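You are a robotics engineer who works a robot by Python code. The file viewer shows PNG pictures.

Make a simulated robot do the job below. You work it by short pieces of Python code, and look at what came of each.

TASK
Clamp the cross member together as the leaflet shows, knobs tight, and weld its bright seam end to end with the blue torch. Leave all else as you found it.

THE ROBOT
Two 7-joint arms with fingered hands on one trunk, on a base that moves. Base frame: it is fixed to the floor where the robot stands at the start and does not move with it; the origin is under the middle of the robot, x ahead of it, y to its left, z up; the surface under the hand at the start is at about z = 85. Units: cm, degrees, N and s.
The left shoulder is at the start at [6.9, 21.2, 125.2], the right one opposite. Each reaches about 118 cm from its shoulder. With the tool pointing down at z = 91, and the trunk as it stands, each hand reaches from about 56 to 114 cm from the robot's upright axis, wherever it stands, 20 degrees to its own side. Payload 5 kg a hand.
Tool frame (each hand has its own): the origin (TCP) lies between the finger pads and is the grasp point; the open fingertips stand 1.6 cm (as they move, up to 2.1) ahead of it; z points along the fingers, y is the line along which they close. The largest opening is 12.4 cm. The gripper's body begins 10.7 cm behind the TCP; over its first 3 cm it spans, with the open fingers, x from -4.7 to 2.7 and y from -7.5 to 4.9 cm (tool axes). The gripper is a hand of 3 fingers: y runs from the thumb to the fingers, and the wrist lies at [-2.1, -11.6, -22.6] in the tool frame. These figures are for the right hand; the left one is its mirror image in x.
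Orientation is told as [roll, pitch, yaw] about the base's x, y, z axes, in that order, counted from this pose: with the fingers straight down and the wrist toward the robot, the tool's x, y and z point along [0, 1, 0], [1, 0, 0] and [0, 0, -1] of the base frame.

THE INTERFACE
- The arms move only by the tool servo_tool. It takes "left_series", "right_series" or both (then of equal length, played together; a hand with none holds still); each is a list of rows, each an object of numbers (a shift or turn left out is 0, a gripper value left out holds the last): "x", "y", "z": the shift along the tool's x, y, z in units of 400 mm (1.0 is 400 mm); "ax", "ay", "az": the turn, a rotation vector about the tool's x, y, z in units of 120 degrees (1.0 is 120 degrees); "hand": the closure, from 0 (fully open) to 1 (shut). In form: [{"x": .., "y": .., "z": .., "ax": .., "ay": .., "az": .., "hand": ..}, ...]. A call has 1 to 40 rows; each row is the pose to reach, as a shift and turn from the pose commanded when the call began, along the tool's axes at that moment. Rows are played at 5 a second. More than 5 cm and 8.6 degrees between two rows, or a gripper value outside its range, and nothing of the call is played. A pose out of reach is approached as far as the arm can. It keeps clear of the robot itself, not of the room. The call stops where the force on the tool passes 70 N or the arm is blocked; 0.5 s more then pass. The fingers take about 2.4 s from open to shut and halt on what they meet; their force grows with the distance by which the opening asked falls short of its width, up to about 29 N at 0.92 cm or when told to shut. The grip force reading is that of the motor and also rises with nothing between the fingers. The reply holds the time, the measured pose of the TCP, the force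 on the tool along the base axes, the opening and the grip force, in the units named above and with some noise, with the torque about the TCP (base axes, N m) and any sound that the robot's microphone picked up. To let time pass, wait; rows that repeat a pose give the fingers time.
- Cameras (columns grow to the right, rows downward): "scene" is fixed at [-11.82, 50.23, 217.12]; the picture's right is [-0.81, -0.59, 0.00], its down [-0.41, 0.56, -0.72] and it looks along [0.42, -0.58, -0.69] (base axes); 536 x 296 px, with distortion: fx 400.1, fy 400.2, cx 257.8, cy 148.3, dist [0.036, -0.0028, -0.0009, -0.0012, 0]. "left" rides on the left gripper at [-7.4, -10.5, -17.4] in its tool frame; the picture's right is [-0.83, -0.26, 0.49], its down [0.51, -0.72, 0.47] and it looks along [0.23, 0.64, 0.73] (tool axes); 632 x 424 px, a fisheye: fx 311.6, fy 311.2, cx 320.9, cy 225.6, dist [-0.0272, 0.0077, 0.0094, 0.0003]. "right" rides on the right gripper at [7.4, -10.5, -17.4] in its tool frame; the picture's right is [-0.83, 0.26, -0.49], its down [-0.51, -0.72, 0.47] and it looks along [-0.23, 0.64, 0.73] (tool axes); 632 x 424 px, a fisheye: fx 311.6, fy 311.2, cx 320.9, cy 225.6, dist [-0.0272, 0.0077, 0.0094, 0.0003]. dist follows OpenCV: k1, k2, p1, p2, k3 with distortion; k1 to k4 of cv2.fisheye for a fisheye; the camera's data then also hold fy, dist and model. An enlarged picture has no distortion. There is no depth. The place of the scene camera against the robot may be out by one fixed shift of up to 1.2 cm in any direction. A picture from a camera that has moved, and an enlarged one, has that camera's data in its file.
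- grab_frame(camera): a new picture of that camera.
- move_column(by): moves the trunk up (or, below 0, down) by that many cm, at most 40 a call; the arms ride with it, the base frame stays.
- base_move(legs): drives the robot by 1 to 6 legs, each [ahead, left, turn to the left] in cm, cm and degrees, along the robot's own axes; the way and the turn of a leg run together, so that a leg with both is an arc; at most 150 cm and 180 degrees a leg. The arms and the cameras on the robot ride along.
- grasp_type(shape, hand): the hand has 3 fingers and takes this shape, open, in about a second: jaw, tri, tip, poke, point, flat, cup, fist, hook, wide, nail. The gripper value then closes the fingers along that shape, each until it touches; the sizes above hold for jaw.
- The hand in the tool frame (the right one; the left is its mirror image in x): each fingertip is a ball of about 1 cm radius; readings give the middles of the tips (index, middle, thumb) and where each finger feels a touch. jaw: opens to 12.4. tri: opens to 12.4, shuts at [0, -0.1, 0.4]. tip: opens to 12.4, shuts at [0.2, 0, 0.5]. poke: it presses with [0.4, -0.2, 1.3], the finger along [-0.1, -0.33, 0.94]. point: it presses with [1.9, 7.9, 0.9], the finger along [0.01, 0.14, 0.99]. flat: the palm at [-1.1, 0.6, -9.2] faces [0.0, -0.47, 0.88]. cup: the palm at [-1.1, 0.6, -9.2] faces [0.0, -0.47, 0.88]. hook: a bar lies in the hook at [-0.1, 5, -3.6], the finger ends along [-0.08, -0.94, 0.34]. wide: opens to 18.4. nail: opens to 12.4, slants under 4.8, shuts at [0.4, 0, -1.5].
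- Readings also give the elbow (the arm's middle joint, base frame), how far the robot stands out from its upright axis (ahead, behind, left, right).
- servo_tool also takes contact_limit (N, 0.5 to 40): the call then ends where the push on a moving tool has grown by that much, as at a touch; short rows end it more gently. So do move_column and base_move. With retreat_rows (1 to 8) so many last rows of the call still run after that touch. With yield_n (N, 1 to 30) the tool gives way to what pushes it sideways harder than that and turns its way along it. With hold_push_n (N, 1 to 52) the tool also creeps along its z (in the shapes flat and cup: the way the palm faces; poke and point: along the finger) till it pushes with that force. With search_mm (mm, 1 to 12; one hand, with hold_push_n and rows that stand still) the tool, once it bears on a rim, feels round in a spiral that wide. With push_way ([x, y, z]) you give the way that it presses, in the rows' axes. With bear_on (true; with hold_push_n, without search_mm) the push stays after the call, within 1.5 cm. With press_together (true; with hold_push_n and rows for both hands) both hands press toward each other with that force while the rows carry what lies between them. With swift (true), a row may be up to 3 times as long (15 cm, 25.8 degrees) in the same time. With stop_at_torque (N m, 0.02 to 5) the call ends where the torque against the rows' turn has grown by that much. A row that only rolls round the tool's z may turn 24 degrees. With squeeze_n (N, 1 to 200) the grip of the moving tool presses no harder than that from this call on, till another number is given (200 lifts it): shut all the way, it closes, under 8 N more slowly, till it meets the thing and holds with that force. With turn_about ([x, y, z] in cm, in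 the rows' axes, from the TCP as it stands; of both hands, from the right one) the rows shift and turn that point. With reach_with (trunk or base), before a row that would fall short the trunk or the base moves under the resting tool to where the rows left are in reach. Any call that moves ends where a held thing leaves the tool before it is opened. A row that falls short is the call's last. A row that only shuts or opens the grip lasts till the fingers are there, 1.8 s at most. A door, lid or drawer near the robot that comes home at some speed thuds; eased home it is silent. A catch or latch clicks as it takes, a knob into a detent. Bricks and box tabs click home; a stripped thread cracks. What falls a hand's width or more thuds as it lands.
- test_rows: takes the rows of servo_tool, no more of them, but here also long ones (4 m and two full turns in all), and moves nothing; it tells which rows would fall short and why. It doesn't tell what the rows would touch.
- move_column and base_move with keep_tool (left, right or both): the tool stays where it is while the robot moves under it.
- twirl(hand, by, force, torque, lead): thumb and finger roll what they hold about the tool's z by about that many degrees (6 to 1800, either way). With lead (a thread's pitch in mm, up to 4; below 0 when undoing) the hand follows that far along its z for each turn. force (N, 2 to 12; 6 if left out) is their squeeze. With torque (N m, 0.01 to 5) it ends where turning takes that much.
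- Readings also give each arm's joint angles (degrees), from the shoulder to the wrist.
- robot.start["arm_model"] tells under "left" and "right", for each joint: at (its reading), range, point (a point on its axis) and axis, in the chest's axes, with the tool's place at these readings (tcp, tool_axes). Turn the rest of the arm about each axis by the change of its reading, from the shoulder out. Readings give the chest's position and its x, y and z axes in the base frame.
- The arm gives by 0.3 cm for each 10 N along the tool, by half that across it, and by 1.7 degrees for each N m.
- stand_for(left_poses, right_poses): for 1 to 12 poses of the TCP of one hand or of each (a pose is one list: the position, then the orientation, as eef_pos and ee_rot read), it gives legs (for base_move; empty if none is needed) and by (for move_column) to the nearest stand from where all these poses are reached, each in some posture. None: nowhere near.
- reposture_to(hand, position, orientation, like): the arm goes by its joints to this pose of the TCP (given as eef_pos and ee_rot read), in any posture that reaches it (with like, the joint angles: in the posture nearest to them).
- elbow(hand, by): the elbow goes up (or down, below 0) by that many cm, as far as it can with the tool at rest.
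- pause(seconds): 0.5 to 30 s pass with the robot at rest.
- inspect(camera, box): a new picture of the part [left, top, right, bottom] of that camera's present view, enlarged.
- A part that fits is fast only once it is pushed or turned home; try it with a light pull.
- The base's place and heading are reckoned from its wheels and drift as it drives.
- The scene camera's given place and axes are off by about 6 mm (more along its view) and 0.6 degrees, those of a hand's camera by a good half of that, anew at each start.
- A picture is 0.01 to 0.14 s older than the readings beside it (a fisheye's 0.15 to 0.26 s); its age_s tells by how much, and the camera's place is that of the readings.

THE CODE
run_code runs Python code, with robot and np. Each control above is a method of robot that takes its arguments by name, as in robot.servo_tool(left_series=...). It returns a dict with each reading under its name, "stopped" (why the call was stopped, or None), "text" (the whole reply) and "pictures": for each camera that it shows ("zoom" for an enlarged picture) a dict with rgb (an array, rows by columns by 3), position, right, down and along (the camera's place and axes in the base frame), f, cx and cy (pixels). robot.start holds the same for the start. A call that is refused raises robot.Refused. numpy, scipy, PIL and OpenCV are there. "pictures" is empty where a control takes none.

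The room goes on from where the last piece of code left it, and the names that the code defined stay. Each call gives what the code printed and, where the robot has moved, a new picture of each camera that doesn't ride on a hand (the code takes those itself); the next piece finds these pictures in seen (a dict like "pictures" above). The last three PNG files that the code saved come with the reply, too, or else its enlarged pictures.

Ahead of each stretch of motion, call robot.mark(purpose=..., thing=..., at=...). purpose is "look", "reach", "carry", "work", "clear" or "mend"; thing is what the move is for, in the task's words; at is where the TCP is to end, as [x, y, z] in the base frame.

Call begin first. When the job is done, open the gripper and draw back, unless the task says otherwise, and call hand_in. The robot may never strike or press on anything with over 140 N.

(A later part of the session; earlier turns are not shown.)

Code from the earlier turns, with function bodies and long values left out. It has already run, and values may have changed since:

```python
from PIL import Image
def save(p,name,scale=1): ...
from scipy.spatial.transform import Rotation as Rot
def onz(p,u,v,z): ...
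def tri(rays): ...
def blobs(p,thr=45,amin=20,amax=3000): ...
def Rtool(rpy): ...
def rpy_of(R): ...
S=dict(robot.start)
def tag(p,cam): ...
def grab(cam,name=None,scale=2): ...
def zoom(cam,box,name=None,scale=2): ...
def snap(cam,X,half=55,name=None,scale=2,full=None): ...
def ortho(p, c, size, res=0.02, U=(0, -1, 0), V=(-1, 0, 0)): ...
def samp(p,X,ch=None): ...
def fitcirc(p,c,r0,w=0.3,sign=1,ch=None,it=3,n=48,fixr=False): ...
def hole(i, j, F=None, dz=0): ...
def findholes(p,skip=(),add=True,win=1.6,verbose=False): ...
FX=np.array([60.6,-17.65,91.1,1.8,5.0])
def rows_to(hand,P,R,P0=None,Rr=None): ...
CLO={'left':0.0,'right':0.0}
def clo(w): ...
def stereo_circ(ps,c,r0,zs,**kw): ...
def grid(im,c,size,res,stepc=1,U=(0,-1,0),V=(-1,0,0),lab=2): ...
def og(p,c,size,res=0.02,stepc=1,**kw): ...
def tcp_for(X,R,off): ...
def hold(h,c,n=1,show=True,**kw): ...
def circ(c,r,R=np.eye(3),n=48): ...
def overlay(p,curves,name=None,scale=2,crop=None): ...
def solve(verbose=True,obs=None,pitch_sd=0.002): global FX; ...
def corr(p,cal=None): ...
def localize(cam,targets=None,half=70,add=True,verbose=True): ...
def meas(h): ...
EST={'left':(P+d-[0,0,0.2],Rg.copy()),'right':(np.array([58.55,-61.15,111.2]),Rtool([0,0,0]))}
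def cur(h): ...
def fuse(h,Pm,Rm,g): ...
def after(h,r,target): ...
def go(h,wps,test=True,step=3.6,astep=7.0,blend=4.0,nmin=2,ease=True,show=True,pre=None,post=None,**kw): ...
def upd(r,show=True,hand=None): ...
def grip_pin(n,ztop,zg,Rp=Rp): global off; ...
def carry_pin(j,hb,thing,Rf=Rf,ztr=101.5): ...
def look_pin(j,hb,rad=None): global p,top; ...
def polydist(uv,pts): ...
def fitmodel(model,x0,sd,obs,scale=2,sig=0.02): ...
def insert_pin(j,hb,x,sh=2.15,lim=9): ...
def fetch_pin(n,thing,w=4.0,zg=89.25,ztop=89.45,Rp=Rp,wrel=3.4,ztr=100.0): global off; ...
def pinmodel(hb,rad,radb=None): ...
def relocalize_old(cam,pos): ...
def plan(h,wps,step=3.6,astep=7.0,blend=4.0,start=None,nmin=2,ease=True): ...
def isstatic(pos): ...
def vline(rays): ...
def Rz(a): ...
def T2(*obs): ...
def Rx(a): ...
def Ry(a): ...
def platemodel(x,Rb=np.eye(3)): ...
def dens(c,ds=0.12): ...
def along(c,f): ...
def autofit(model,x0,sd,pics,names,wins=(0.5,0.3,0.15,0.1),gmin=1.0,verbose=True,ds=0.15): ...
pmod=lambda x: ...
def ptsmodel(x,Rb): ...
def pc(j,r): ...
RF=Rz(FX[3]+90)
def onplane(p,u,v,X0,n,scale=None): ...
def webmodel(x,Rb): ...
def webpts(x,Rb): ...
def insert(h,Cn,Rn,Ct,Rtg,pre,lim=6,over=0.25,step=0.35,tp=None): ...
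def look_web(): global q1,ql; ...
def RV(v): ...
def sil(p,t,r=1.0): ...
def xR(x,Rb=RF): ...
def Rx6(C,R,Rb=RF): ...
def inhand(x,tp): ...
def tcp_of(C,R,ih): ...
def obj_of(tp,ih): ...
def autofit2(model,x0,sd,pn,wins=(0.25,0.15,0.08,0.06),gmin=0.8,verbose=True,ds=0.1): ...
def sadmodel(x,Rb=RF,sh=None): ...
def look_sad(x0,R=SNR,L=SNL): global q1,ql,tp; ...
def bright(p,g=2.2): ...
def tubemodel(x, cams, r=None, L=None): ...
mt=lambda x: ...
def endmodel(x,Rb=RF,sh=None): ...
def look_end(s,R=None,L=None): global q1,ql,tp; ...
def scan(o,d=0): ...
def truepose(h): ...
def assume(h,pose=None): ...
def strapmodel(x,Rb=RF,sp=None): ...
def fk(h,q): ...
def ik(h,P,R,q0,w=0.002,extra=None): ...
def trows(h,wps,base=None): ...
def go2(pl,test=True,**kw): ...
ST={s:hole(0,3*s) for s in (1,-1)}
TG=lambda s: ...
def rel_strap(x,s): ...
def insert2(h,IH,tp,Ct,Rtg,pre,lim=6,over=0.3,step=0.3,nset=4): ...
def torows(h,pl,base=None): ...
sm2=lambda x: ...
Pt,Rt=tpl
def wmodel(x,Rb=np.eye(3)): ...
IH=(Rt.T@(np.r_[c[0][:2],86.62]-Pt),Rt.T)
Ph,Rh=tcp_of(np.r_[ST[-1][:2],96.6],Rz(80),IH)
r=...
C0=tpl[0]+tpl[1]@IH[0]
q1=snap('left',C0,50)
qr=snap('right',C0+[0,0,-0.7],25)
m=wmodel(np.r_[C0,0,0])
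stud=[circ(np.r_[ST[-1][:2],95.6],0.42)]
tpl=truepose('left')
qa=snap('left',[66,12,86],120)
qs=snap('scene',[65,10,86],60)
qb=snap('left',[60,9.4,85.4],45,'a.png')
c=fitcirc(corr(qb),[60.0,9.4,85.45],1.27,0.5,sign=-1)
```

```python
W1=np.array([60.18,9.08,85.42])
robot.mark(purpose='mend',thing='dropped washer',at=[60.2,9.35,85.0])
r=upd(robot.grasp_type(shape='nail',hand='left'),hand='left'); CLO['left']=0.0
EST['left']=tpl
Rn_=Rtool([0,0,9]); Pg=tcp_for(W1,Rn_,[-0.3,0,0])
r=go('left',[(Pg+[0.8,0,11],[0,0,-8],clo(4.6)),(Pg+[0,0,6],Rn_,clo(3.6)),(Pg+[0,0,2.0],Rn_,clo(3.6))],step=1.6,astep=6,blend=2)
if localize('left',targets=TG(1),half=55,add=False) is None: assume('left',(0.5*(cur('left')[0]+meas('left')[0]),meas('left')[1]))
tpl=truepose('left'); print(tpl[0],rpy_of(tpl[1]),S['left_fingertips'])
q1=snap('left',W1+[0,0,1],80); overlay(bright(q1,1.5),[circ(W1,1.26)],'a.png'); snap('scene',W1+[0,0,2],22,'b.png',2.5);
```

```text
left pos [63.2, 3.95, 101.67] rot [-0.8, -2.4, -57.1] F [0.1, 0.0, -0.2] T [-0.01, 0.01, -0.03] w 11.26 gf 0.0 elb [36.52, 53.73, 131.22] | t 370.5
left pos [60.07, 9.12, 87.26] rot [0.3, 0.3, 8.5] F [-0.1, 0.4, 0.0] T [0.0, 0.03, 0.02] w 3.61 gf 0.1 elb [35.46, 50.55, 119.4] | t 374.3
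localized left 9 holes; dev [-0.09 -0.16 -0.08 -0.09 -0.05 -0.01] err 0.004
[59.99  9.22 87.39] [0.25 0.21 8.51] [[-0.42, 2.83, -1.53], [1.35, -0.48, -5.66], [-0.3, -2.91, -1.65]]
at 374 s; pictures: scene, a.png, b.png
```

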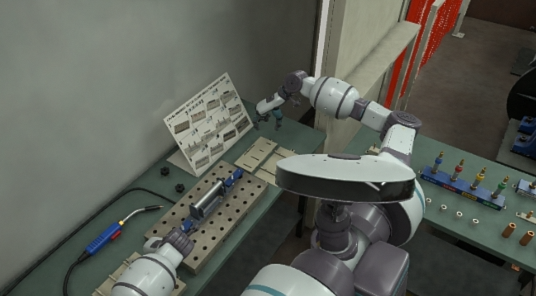

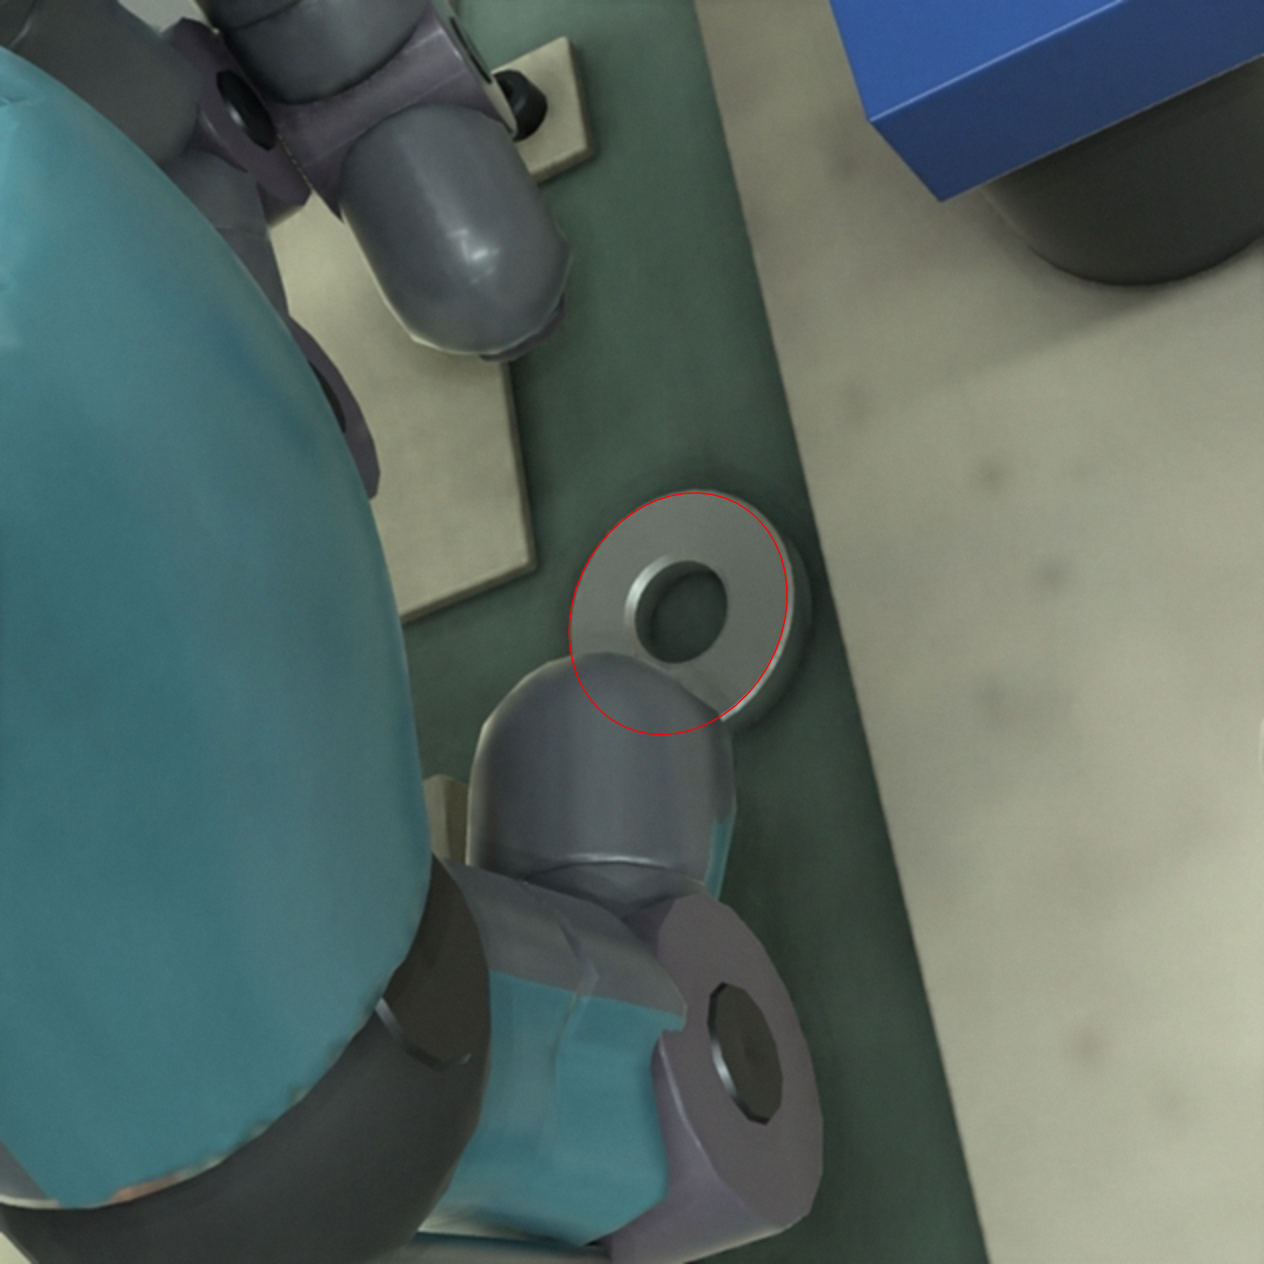

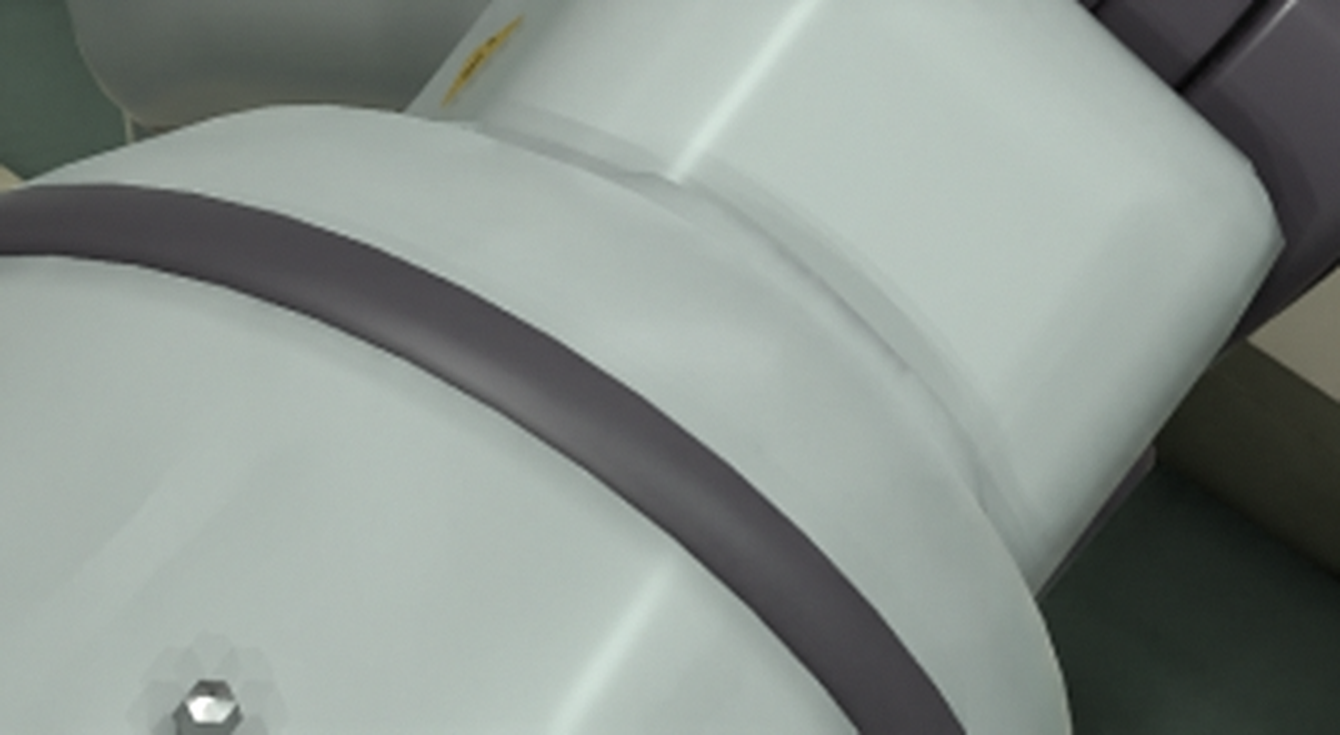

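```python
EST['left']=tpl; Rn_=Rtool([0,0,8.5]); Pg=tcp_for([60.17,9.07,84.2],Rn_,[-0.31,0,0])
r=go('left',[(Pg+[0,0,1.6],Rn_),(Pg,Rn_)],step=0.35,blend=0.5,ease=False,contact_limit=2.5)
if localize('left',targets=TG(1),half=55,add=False) is None: assume('left',meas('left'))
tpl=truepose('left'); print(tpl[0],rpy_of(tpl[1]),S['left_fingertips'])
q1=snap('left',W1+[0,0,0.3],70); c=fitcirc(corr(q1),W1-[0,0,0.04],0.55,0.2,sign=0); print(c,tpl[1].T@(c[0]-tpl[0])); overlay(bright(q1,1.5),[circ(W1,1.26)],'a.png');
```

```text
left pos [60.21, 9.34, 84.57] rot [0.2, 0.3, 8.5] F [-1.2, -0.1, 2.1] T [-0.02, -0.04, -0.05] w 3.59 gf 0.1 elb [35.05, 50.51, 118.14] | t 376.9
   > left_touch: [[-0.91, 2.11, -0.5], -, -]
   > stopped in row 10 (left hand): the force on the tool changed by as much as was asked; the commanded pose now lies on the row's line, as far along as the tool got
localized left 8 holes; dev [-0.03 -0.02  0.16 -0.01 -0.03  0.02] err 0.003
[60.08  9.45 84.53] [0.17 0.29 8.48] [[-0.48, 2.64, -1.5], [1.35, -0.48, -5.66], [-0.3, -2.91, -1.65]]
(array([60.17,  9.05, 85.38]), np.float64(0.5357697833016428), np.float64(0.001473242694884358)) [-0.4   0.03 -0.85]
at 377 s; pictures: scene, a.png
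```

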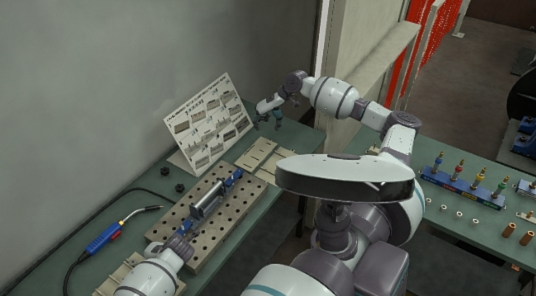

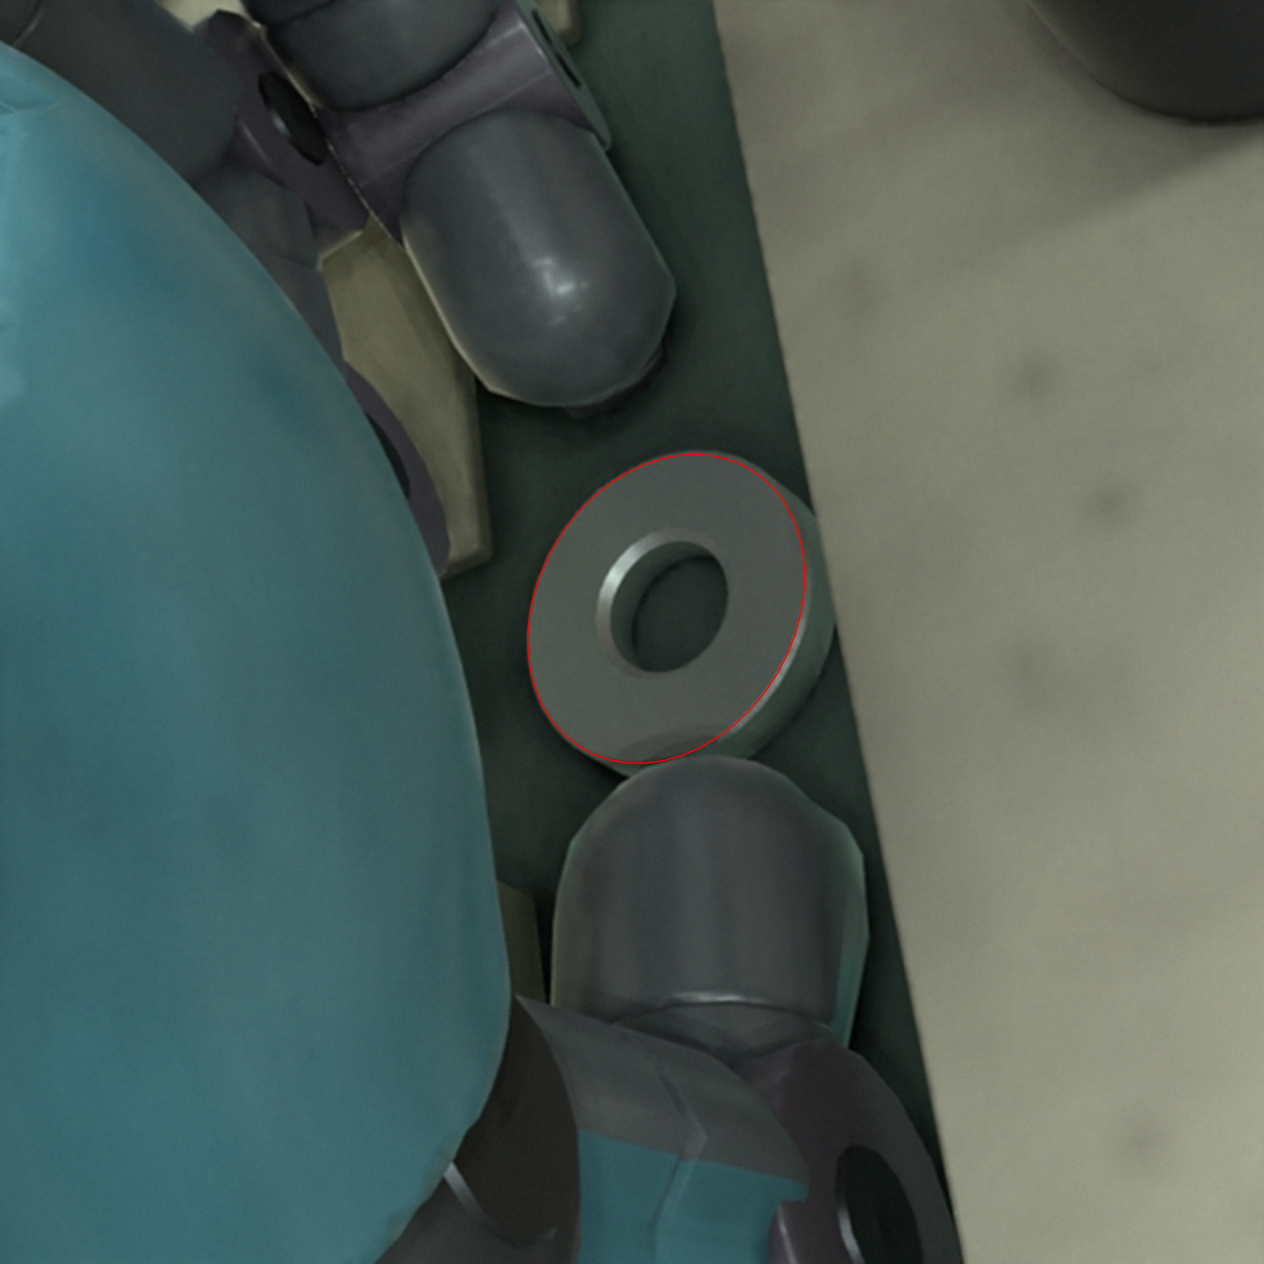

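```python
EST['left']=tpl; Pt,Rt=tpl
Rp=Rtool([0.1,-1.0,8.5]); c=CLO['left']
rows=torows('left',[(Pt,Rp,c),(Pt,Rp,c),(Pt,Rp,c)]+[(Pt,Rp,1.0)]*4)
r=upd(robot.servo_tool(left_series=rows,squeeze_n=5,hold_push_n=3),hand='left'); CLO['left']=1.0; EST['left']=meas('left')
print(S['left_fingertips'])
q1=snap('left',W1+[0,0,0.3],70); save(bright(q1,1.5),'a.png',2)
```

```text
left pos [60.19, 9.29, 84.56] rot [0.1, -1.3, 8.6] F [0.15, 0.21, 2.61] T [-0.03, 0.02, -0.03] w 1.76 gf 5.2 elb [35.16, 50.36, 117.62] | t 379.4
   > left_touch: [[-0.6, 1.02, -0.89], -, [-0.06, -1.47, -0.74]]
[[-0.51, 1.58, -1.46], [1.26, -0.41, -6.61], [-0.24, -2.28, -1.53]]
at 379 s; pictures: scene, a.png
```

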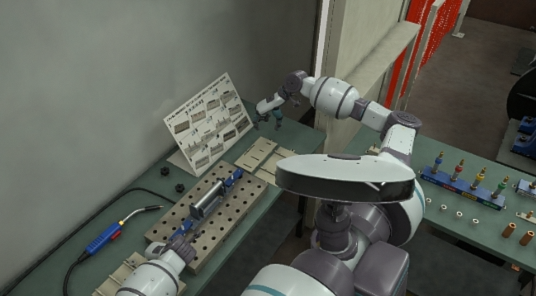

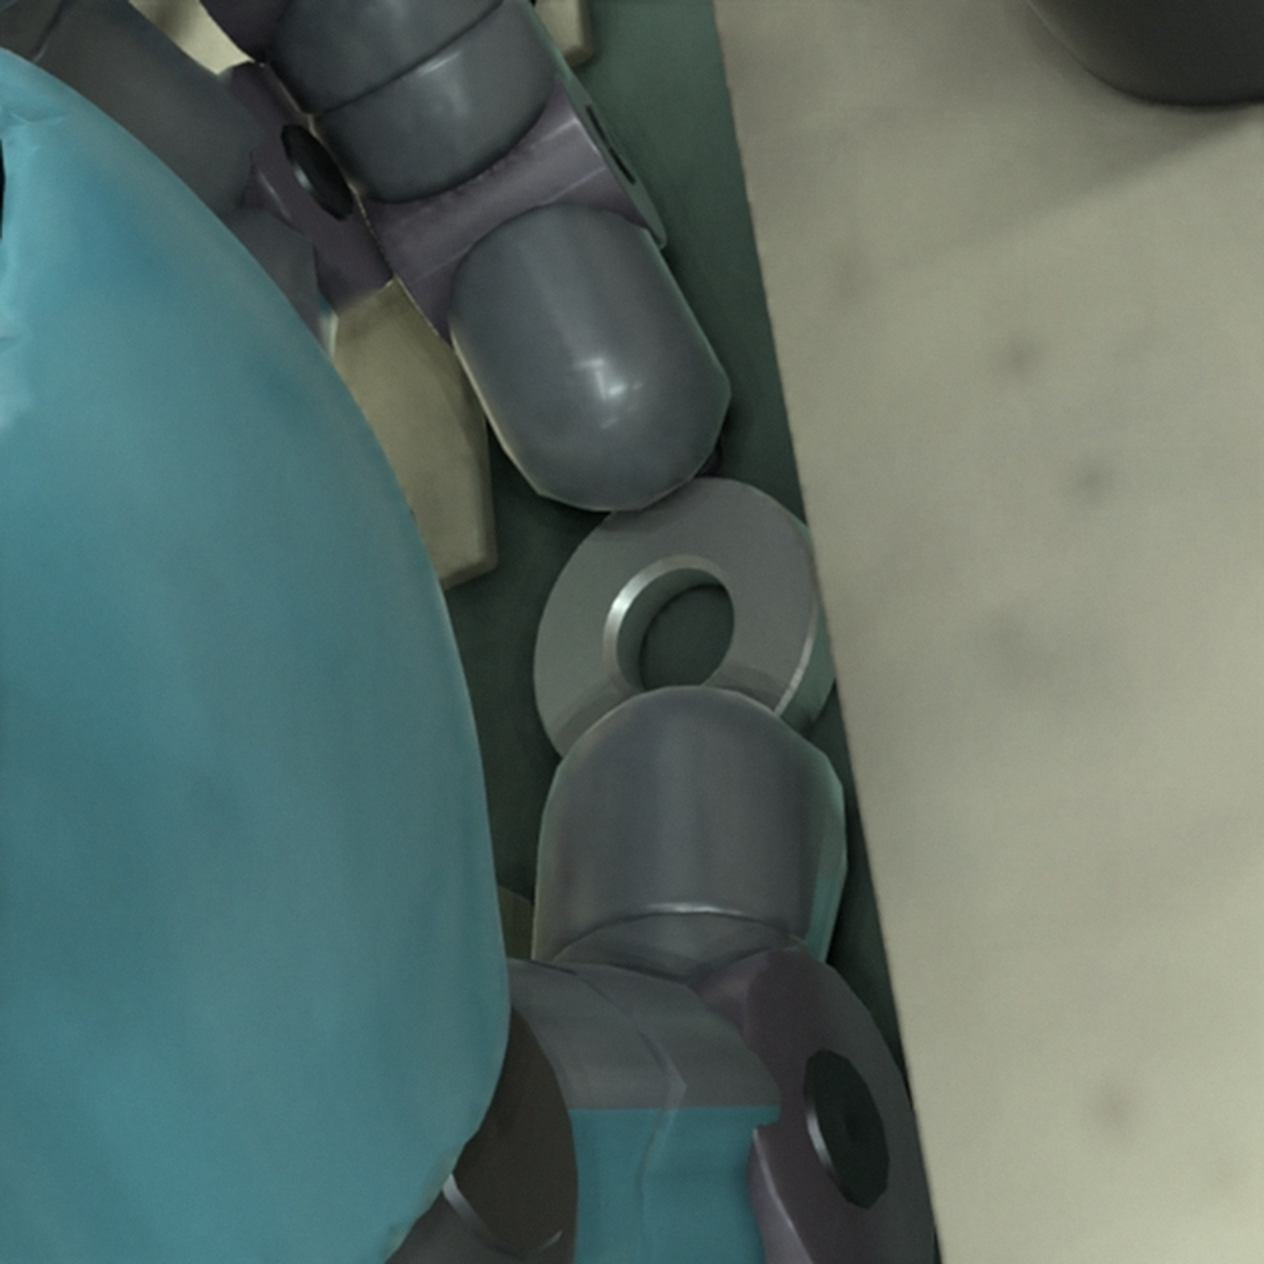

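```python
Pt,Rt=meas('left'); EST['left']=(Pt,Rt)
rows=torows('left',[(Pt+[0,0,z],Rt,1.0) for z in (0.5,1.3,1.9,2.2,2.25)])
r=upd(robot.servo_tool(left_series=rows),hand='left'); after('left',r,(Pt+[0,0,2.25],Rt)); print(S['left_fingertips'])
q1=snap('left',W1+[0,0,2.4],70); save(bright(q1,1.5),'a.png',2)
```

```text
left pos [60.33, 9.31, 86.62] rot [-0.1, -1.5, 8.7] F [-0.7, -0.5, 0.0] T [0.04, -0.01, 0.0] w 1.68 gf 5.1 elb [34.88, 50.98, 118.24] | t 380.6
   > left_touch: [[-0.1, 0.98, -0.62], -, [-0.02, -1.5, -0.67]]
[[-0.59, 1.59, -1.39], [1.37, -0.41, -6.83], [-0.24, -2.28, -1.53]]
at 381 s; pictures: scene, a.png
```

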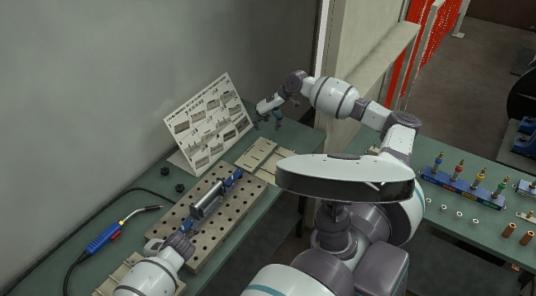

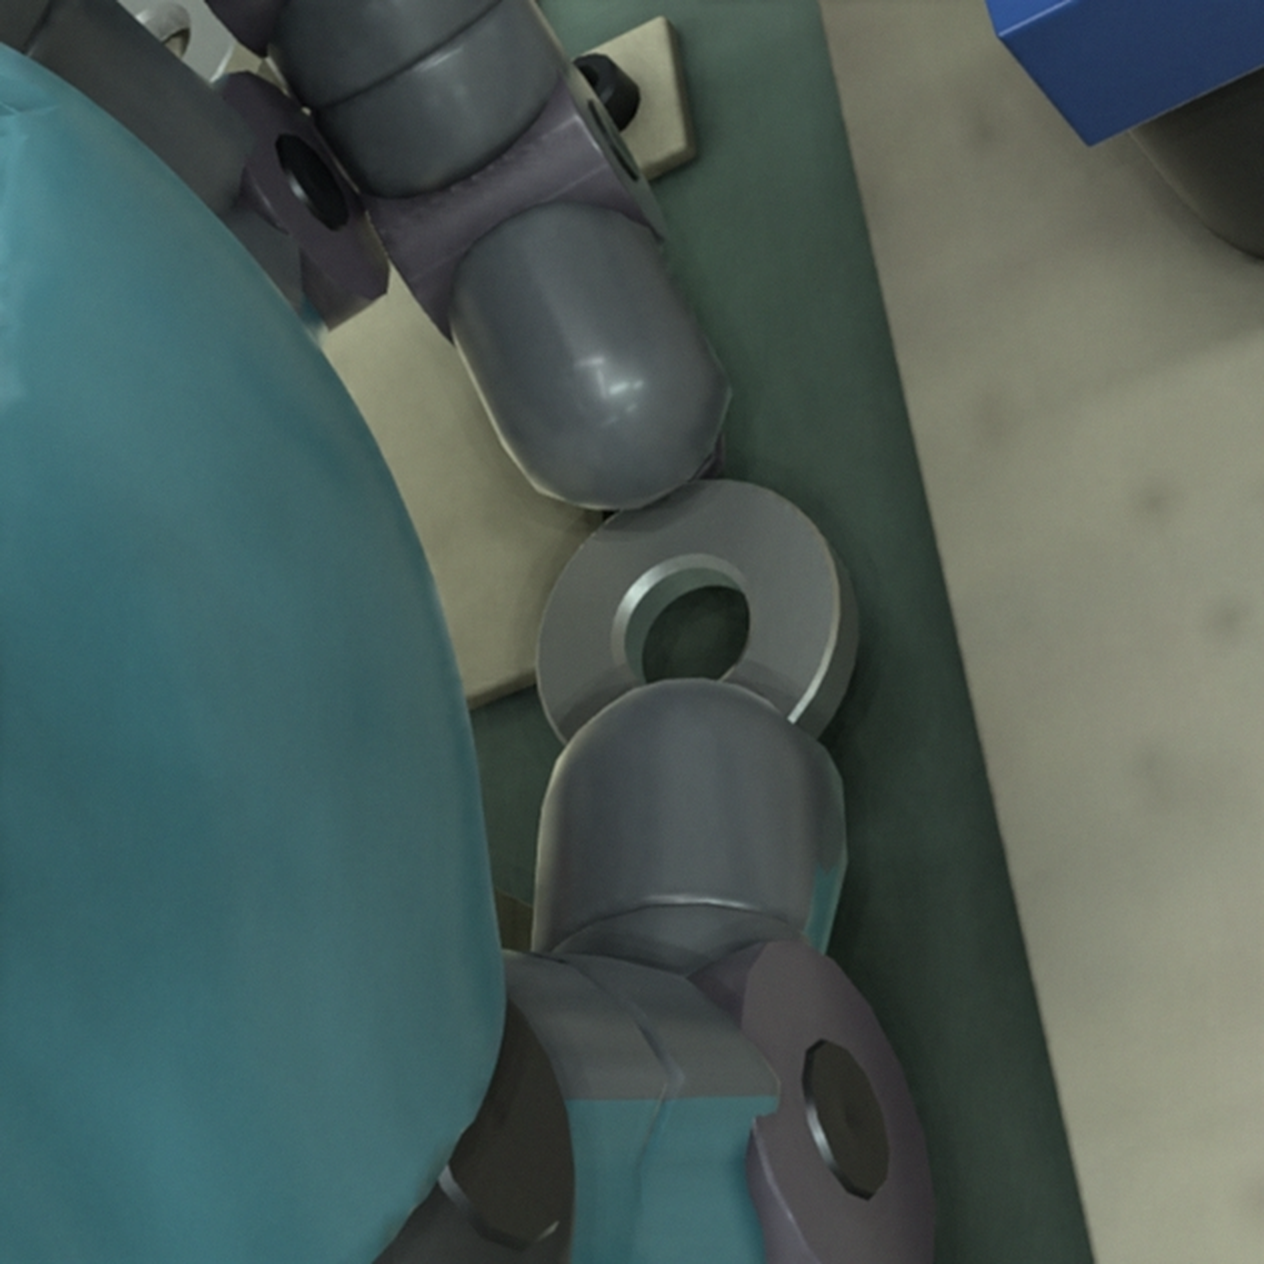

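```python
def wfit(x0=None,show='a.png',extra=None):
    global q1,tpl
    tpl=truepose('left'); Pt,Rt=tpl
    if x0 is None: C=Pt+Rt@WIH[0]; n=Rt@WIH[1]; x0=np.r_[C,np.degrees(np.cross([0,0,1],n))[:2]]
    q1=snap('left',x0[:3],50)
    def md(x):
        m=wmodel(x); o=m['out']; t=(o-Pt)@Rt; c=(np.array(x[:3])-Pt)@Rt
        th=np.radians(np.linspace(-25,55,12)); R=Rot.from_rotvec(np.radians([x[3],x[4],0])).as_matrix(); n=R[:,2]; ex=Rt[:,0]-n*(Rt[:,0]@n); ex/=np.linalg.norm(ex); ey=Rt[:,1]-n*(Rt[:,1]@n)-ex*(Rt[:,1]@ex); ey/=np.linalg.norm(ey)
        arc=lambda r,a,b,d=0:np.array(x[:3])-n*d+r*(np.cos(np.radians(np.linspace(a,b,14)))[:,None]*ex+np.sin(np.radians(np.linspace(a,b,14)))[:,None]*ey)
        m['oL']=arc(1.27,-15,55,0.03); m['oR']=arc(1.27,115,175,0.03); m['oRb']=arc(1.29,175,215,0.4); m['iR']=arc(0.56,120,215,0.03); m['ib']=arc(0.54,10,130,0.4); m['iL']=arc(0.535,0,110,0.08)
        return m
    ns=['oL','oR','oRb','iR','ib','iL']
    x=autofit2(md,x0,[.2,.2,.12,12,12],[(bright(q1,1.5),ns)]+(extra or []),wins=(0.2,0.12,0.07,0.05),ds=0.05); m=md(x)
    overlay(bright(q1,1.5),[m[k] for k in ns],show)
    n=Rot.from_rotvec(np.radians([x[3],x[4],0])).as_matrix()[:,2]; ih=(Rt.T@(x[:3]-Pt),Rt.T@n); print('in hand',ih[0],'tilt about y,x',np.degrees(np.arcsin(ih[1][:2])))
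    return x,ih
assume('left',meas('left')); WIH=(np.array([-0.45,-0.25,-0.88]),np.array([0.17,0,-0.985]))
x,WIH=wfit()
r=upd(robot.pause(seconds=1.0),hand='left'); print(S['left_fingertips'])
assume('left',meas('left')); x,WIH=wfit(show='b.png')
```

```text
autofit [60.08  8.71 87.58  6.8   0.86] inliers 131/135 sd [0.06 0.04 0.08 1.42 2.4 ]
in hand [-0.56 -0.32 -0.97] tilt about y,x [-6.95  1.31]
left pos [60.3, 9.38, 86.7] rot [-0.1, -1.4, 8.6] F [-0.21, -0.21, -0.13] T [-0.01, 0.01, 0.0] w 1.68 gf 5.6 elb [35.1, 51.23, 118.53] | t 381.6
   > left_touch: [[-0.08, 0.96, -0.58], -, [0.01, -1.47, -0.65]]
[[-0.59, 1.59, -1.39], [1.37, -0.41, -6.83], [-0.24, -2.28, -1.53]]
autofit [60.01  8.79 87.73  6.55  0.95] inliers 129/135 sd [0.06 0.04 0.08 1.39 2.36]
in hand [-0.54 -0.35 -1.04] tilt about y,x [-6.72  1.35]
at 382 s; pictures: scene, a.png, b.png
```

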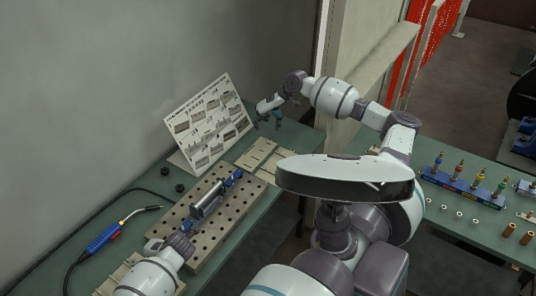

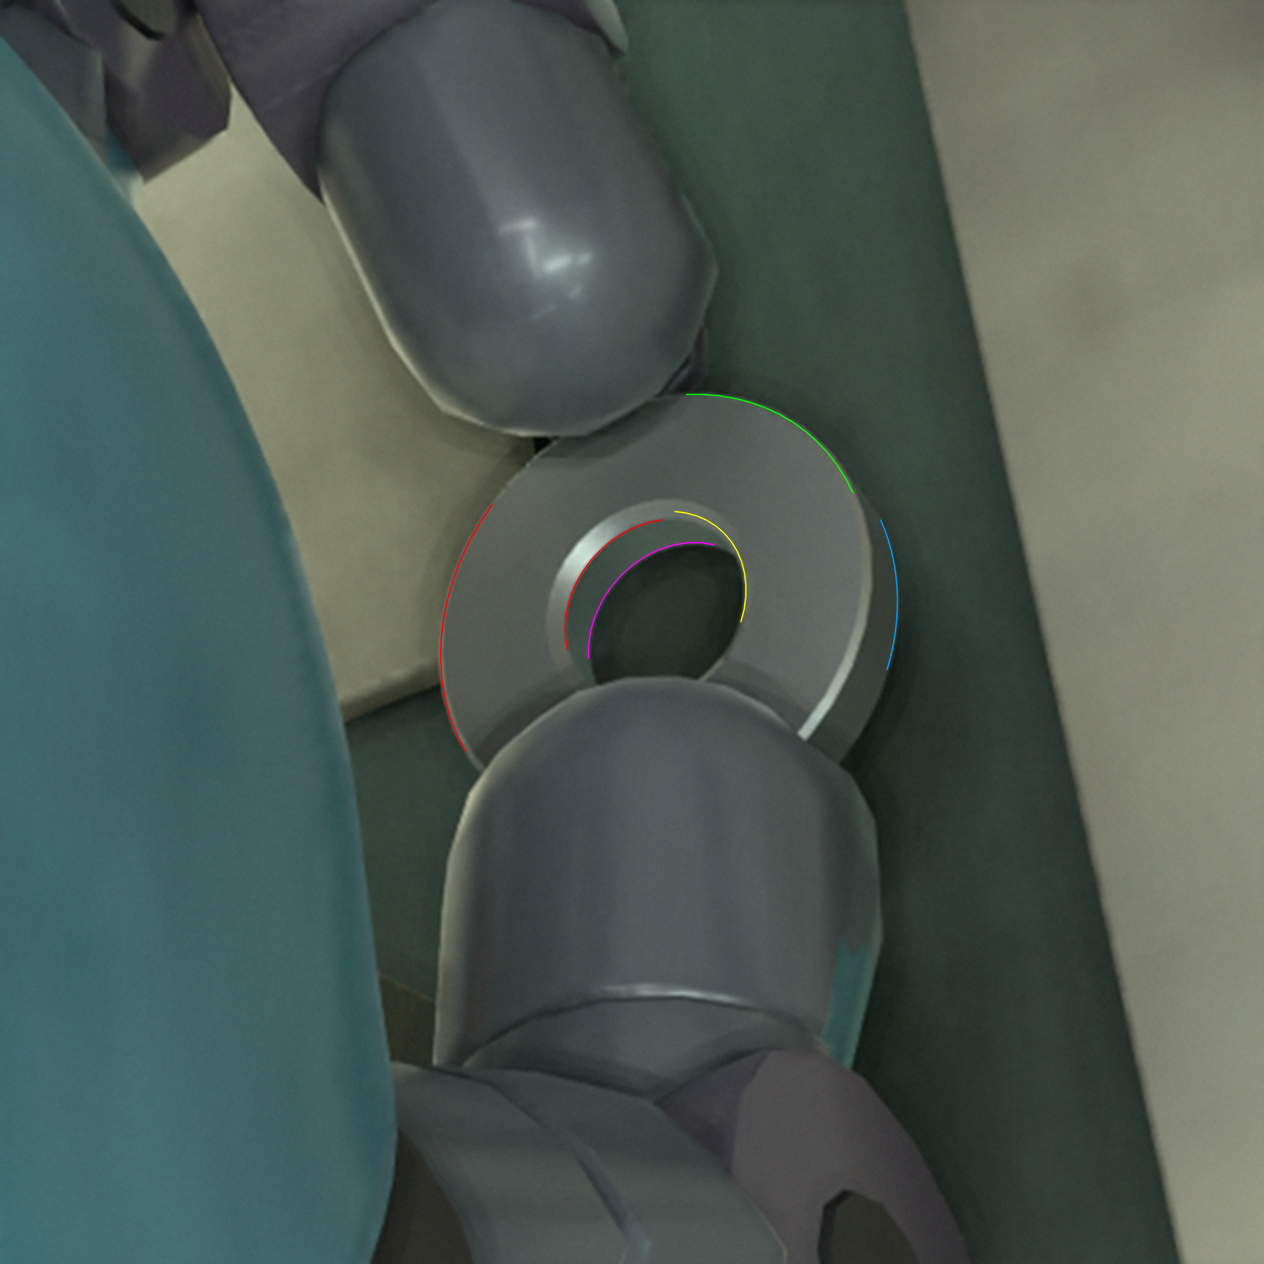

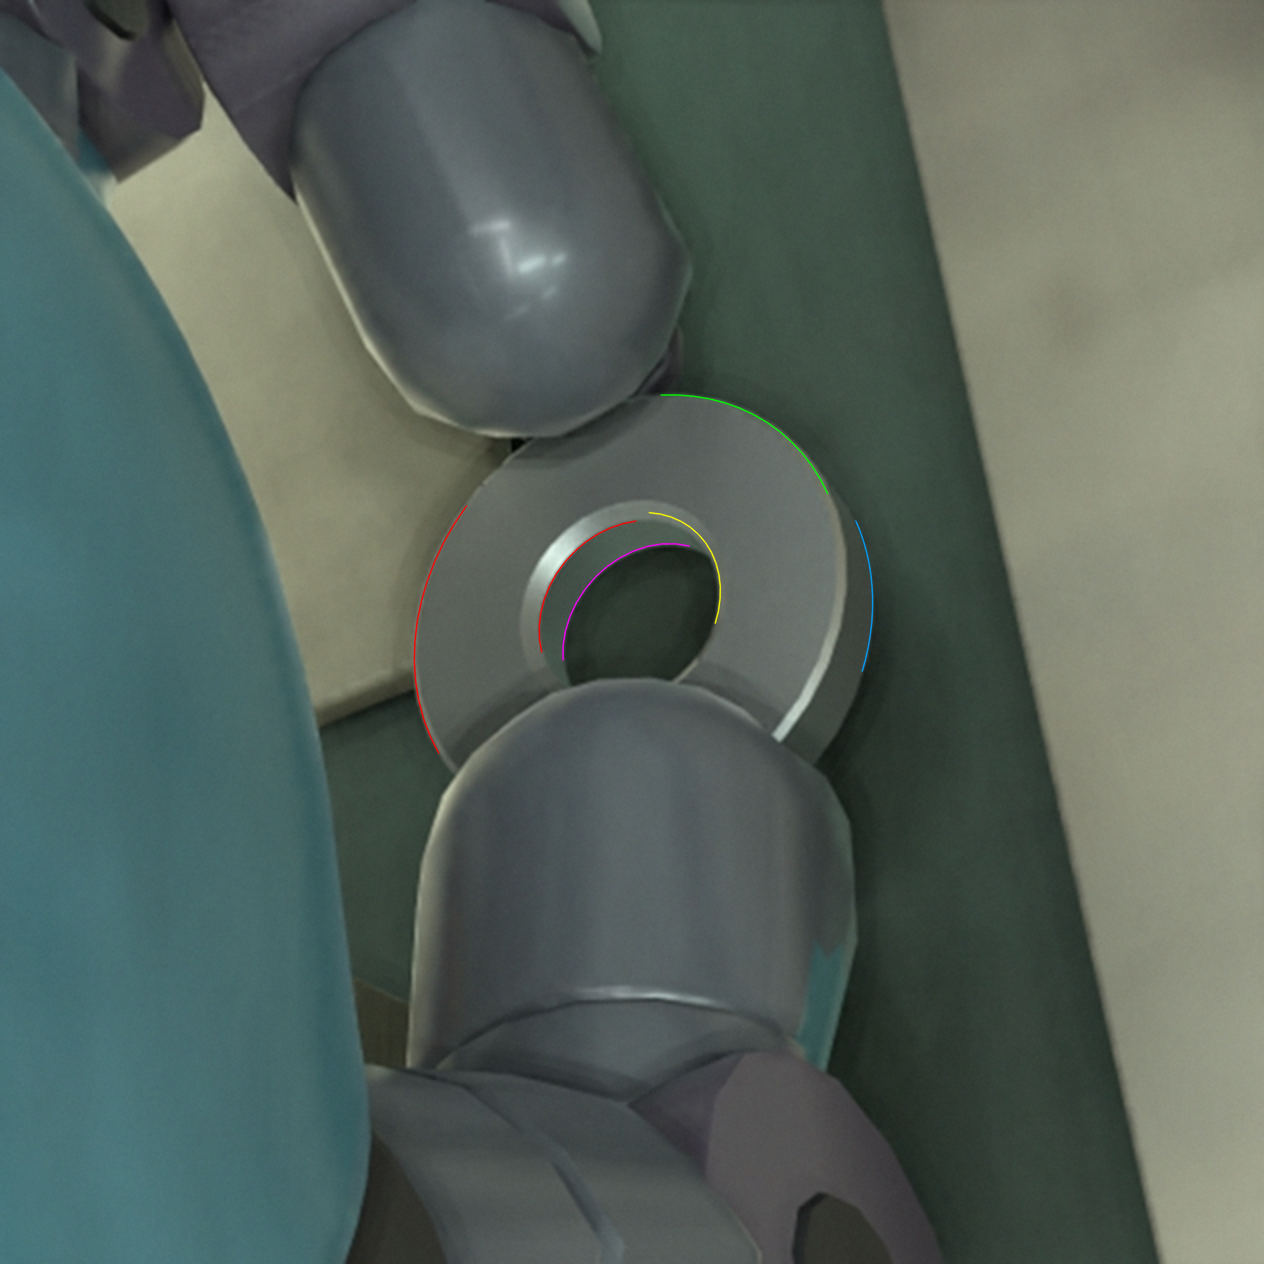

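```python
def wpose(C,ih,Rt):
    n=Rt@ih[1]; a=np.cross(n,[0,0,1]); D=Rot.from_rotvec(a/max(np.linalg.norm(a),1e-9)*np.arcsin(np.linalg.norm(a))).as_matrix(); R=D@Rt
    return np.array(C)-R@ih[0],R
WIH=(np.array([-0.54,-0.33,-0.98]),WIH[1])
Pt,Rt=tpl; EST['left']=tpl
Ph,Rh=wpose(np.r_[ST[1][:2],96.55],WIH,Rz(-4)@Rt); print(Ph,rpy_of(Rh))
robot.mark(purpose='carry',thing='first washer',at=[float(Ph[0]),float(Ph[1]),93.4])
r=go('left',[([Pt[0],Pt[1],94],Rt),(Ph+[0,4,1.8],Rh),(Ph+[0,0,1.2],Rh),(Ph,Rh)],step=1.6,astep=3,blend=2)
localize('left',targets=TG(1)+[hole(-1,1),hole(-2,1),hole(-1,2),hole(2,1)],half=55,add=False)
x,WIH2=wfit(); print((x[:3]-np.r_[ST[1][:2],95.6])@RF)
overlay(bright(q1,1.5),[circ(np.r_[ST[1][:2],95.6],0.42),circ(np.r_[ST[1][:2],93.65],0.5)],'b.png'); snap('scene',np.r_[ST[1][:2],95.6],22,'c.png',2.5);
```

```text
[60.85 -2.23 95.52] [-6.72 -1.35  4.76]
left pos [60.77, -2.38, 95.43] rot [-6.7, -1.5, 4.6] F [-0.3, -0.2, 0.1] T [-0.01, 0.0, 0.02] w 1.68 gf 5.2 elb [39.94, 44.82, 119.69] | t 385.4
   > left_touch: [[-0.18, 1.03, -0.65], -, [-0.01, -1.48, -0.6]]
localized left 19 holes; dev [-0.04 -0.02 -0.04 -0.07 -0.05 -0.02] err 0.003
autofit [60.4  -2.67 96.54  0.16  1.41] inliers 127/132 sd [0.06 0.03 0.09 1.4  2.23]
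in hand [-0.6  -0.36 -0.99] tilt about y,x [-7.01  2.96]
[0.02 0.14 0.94]
at 385 s; pictures: scene, a.png, b.png, c.png
```

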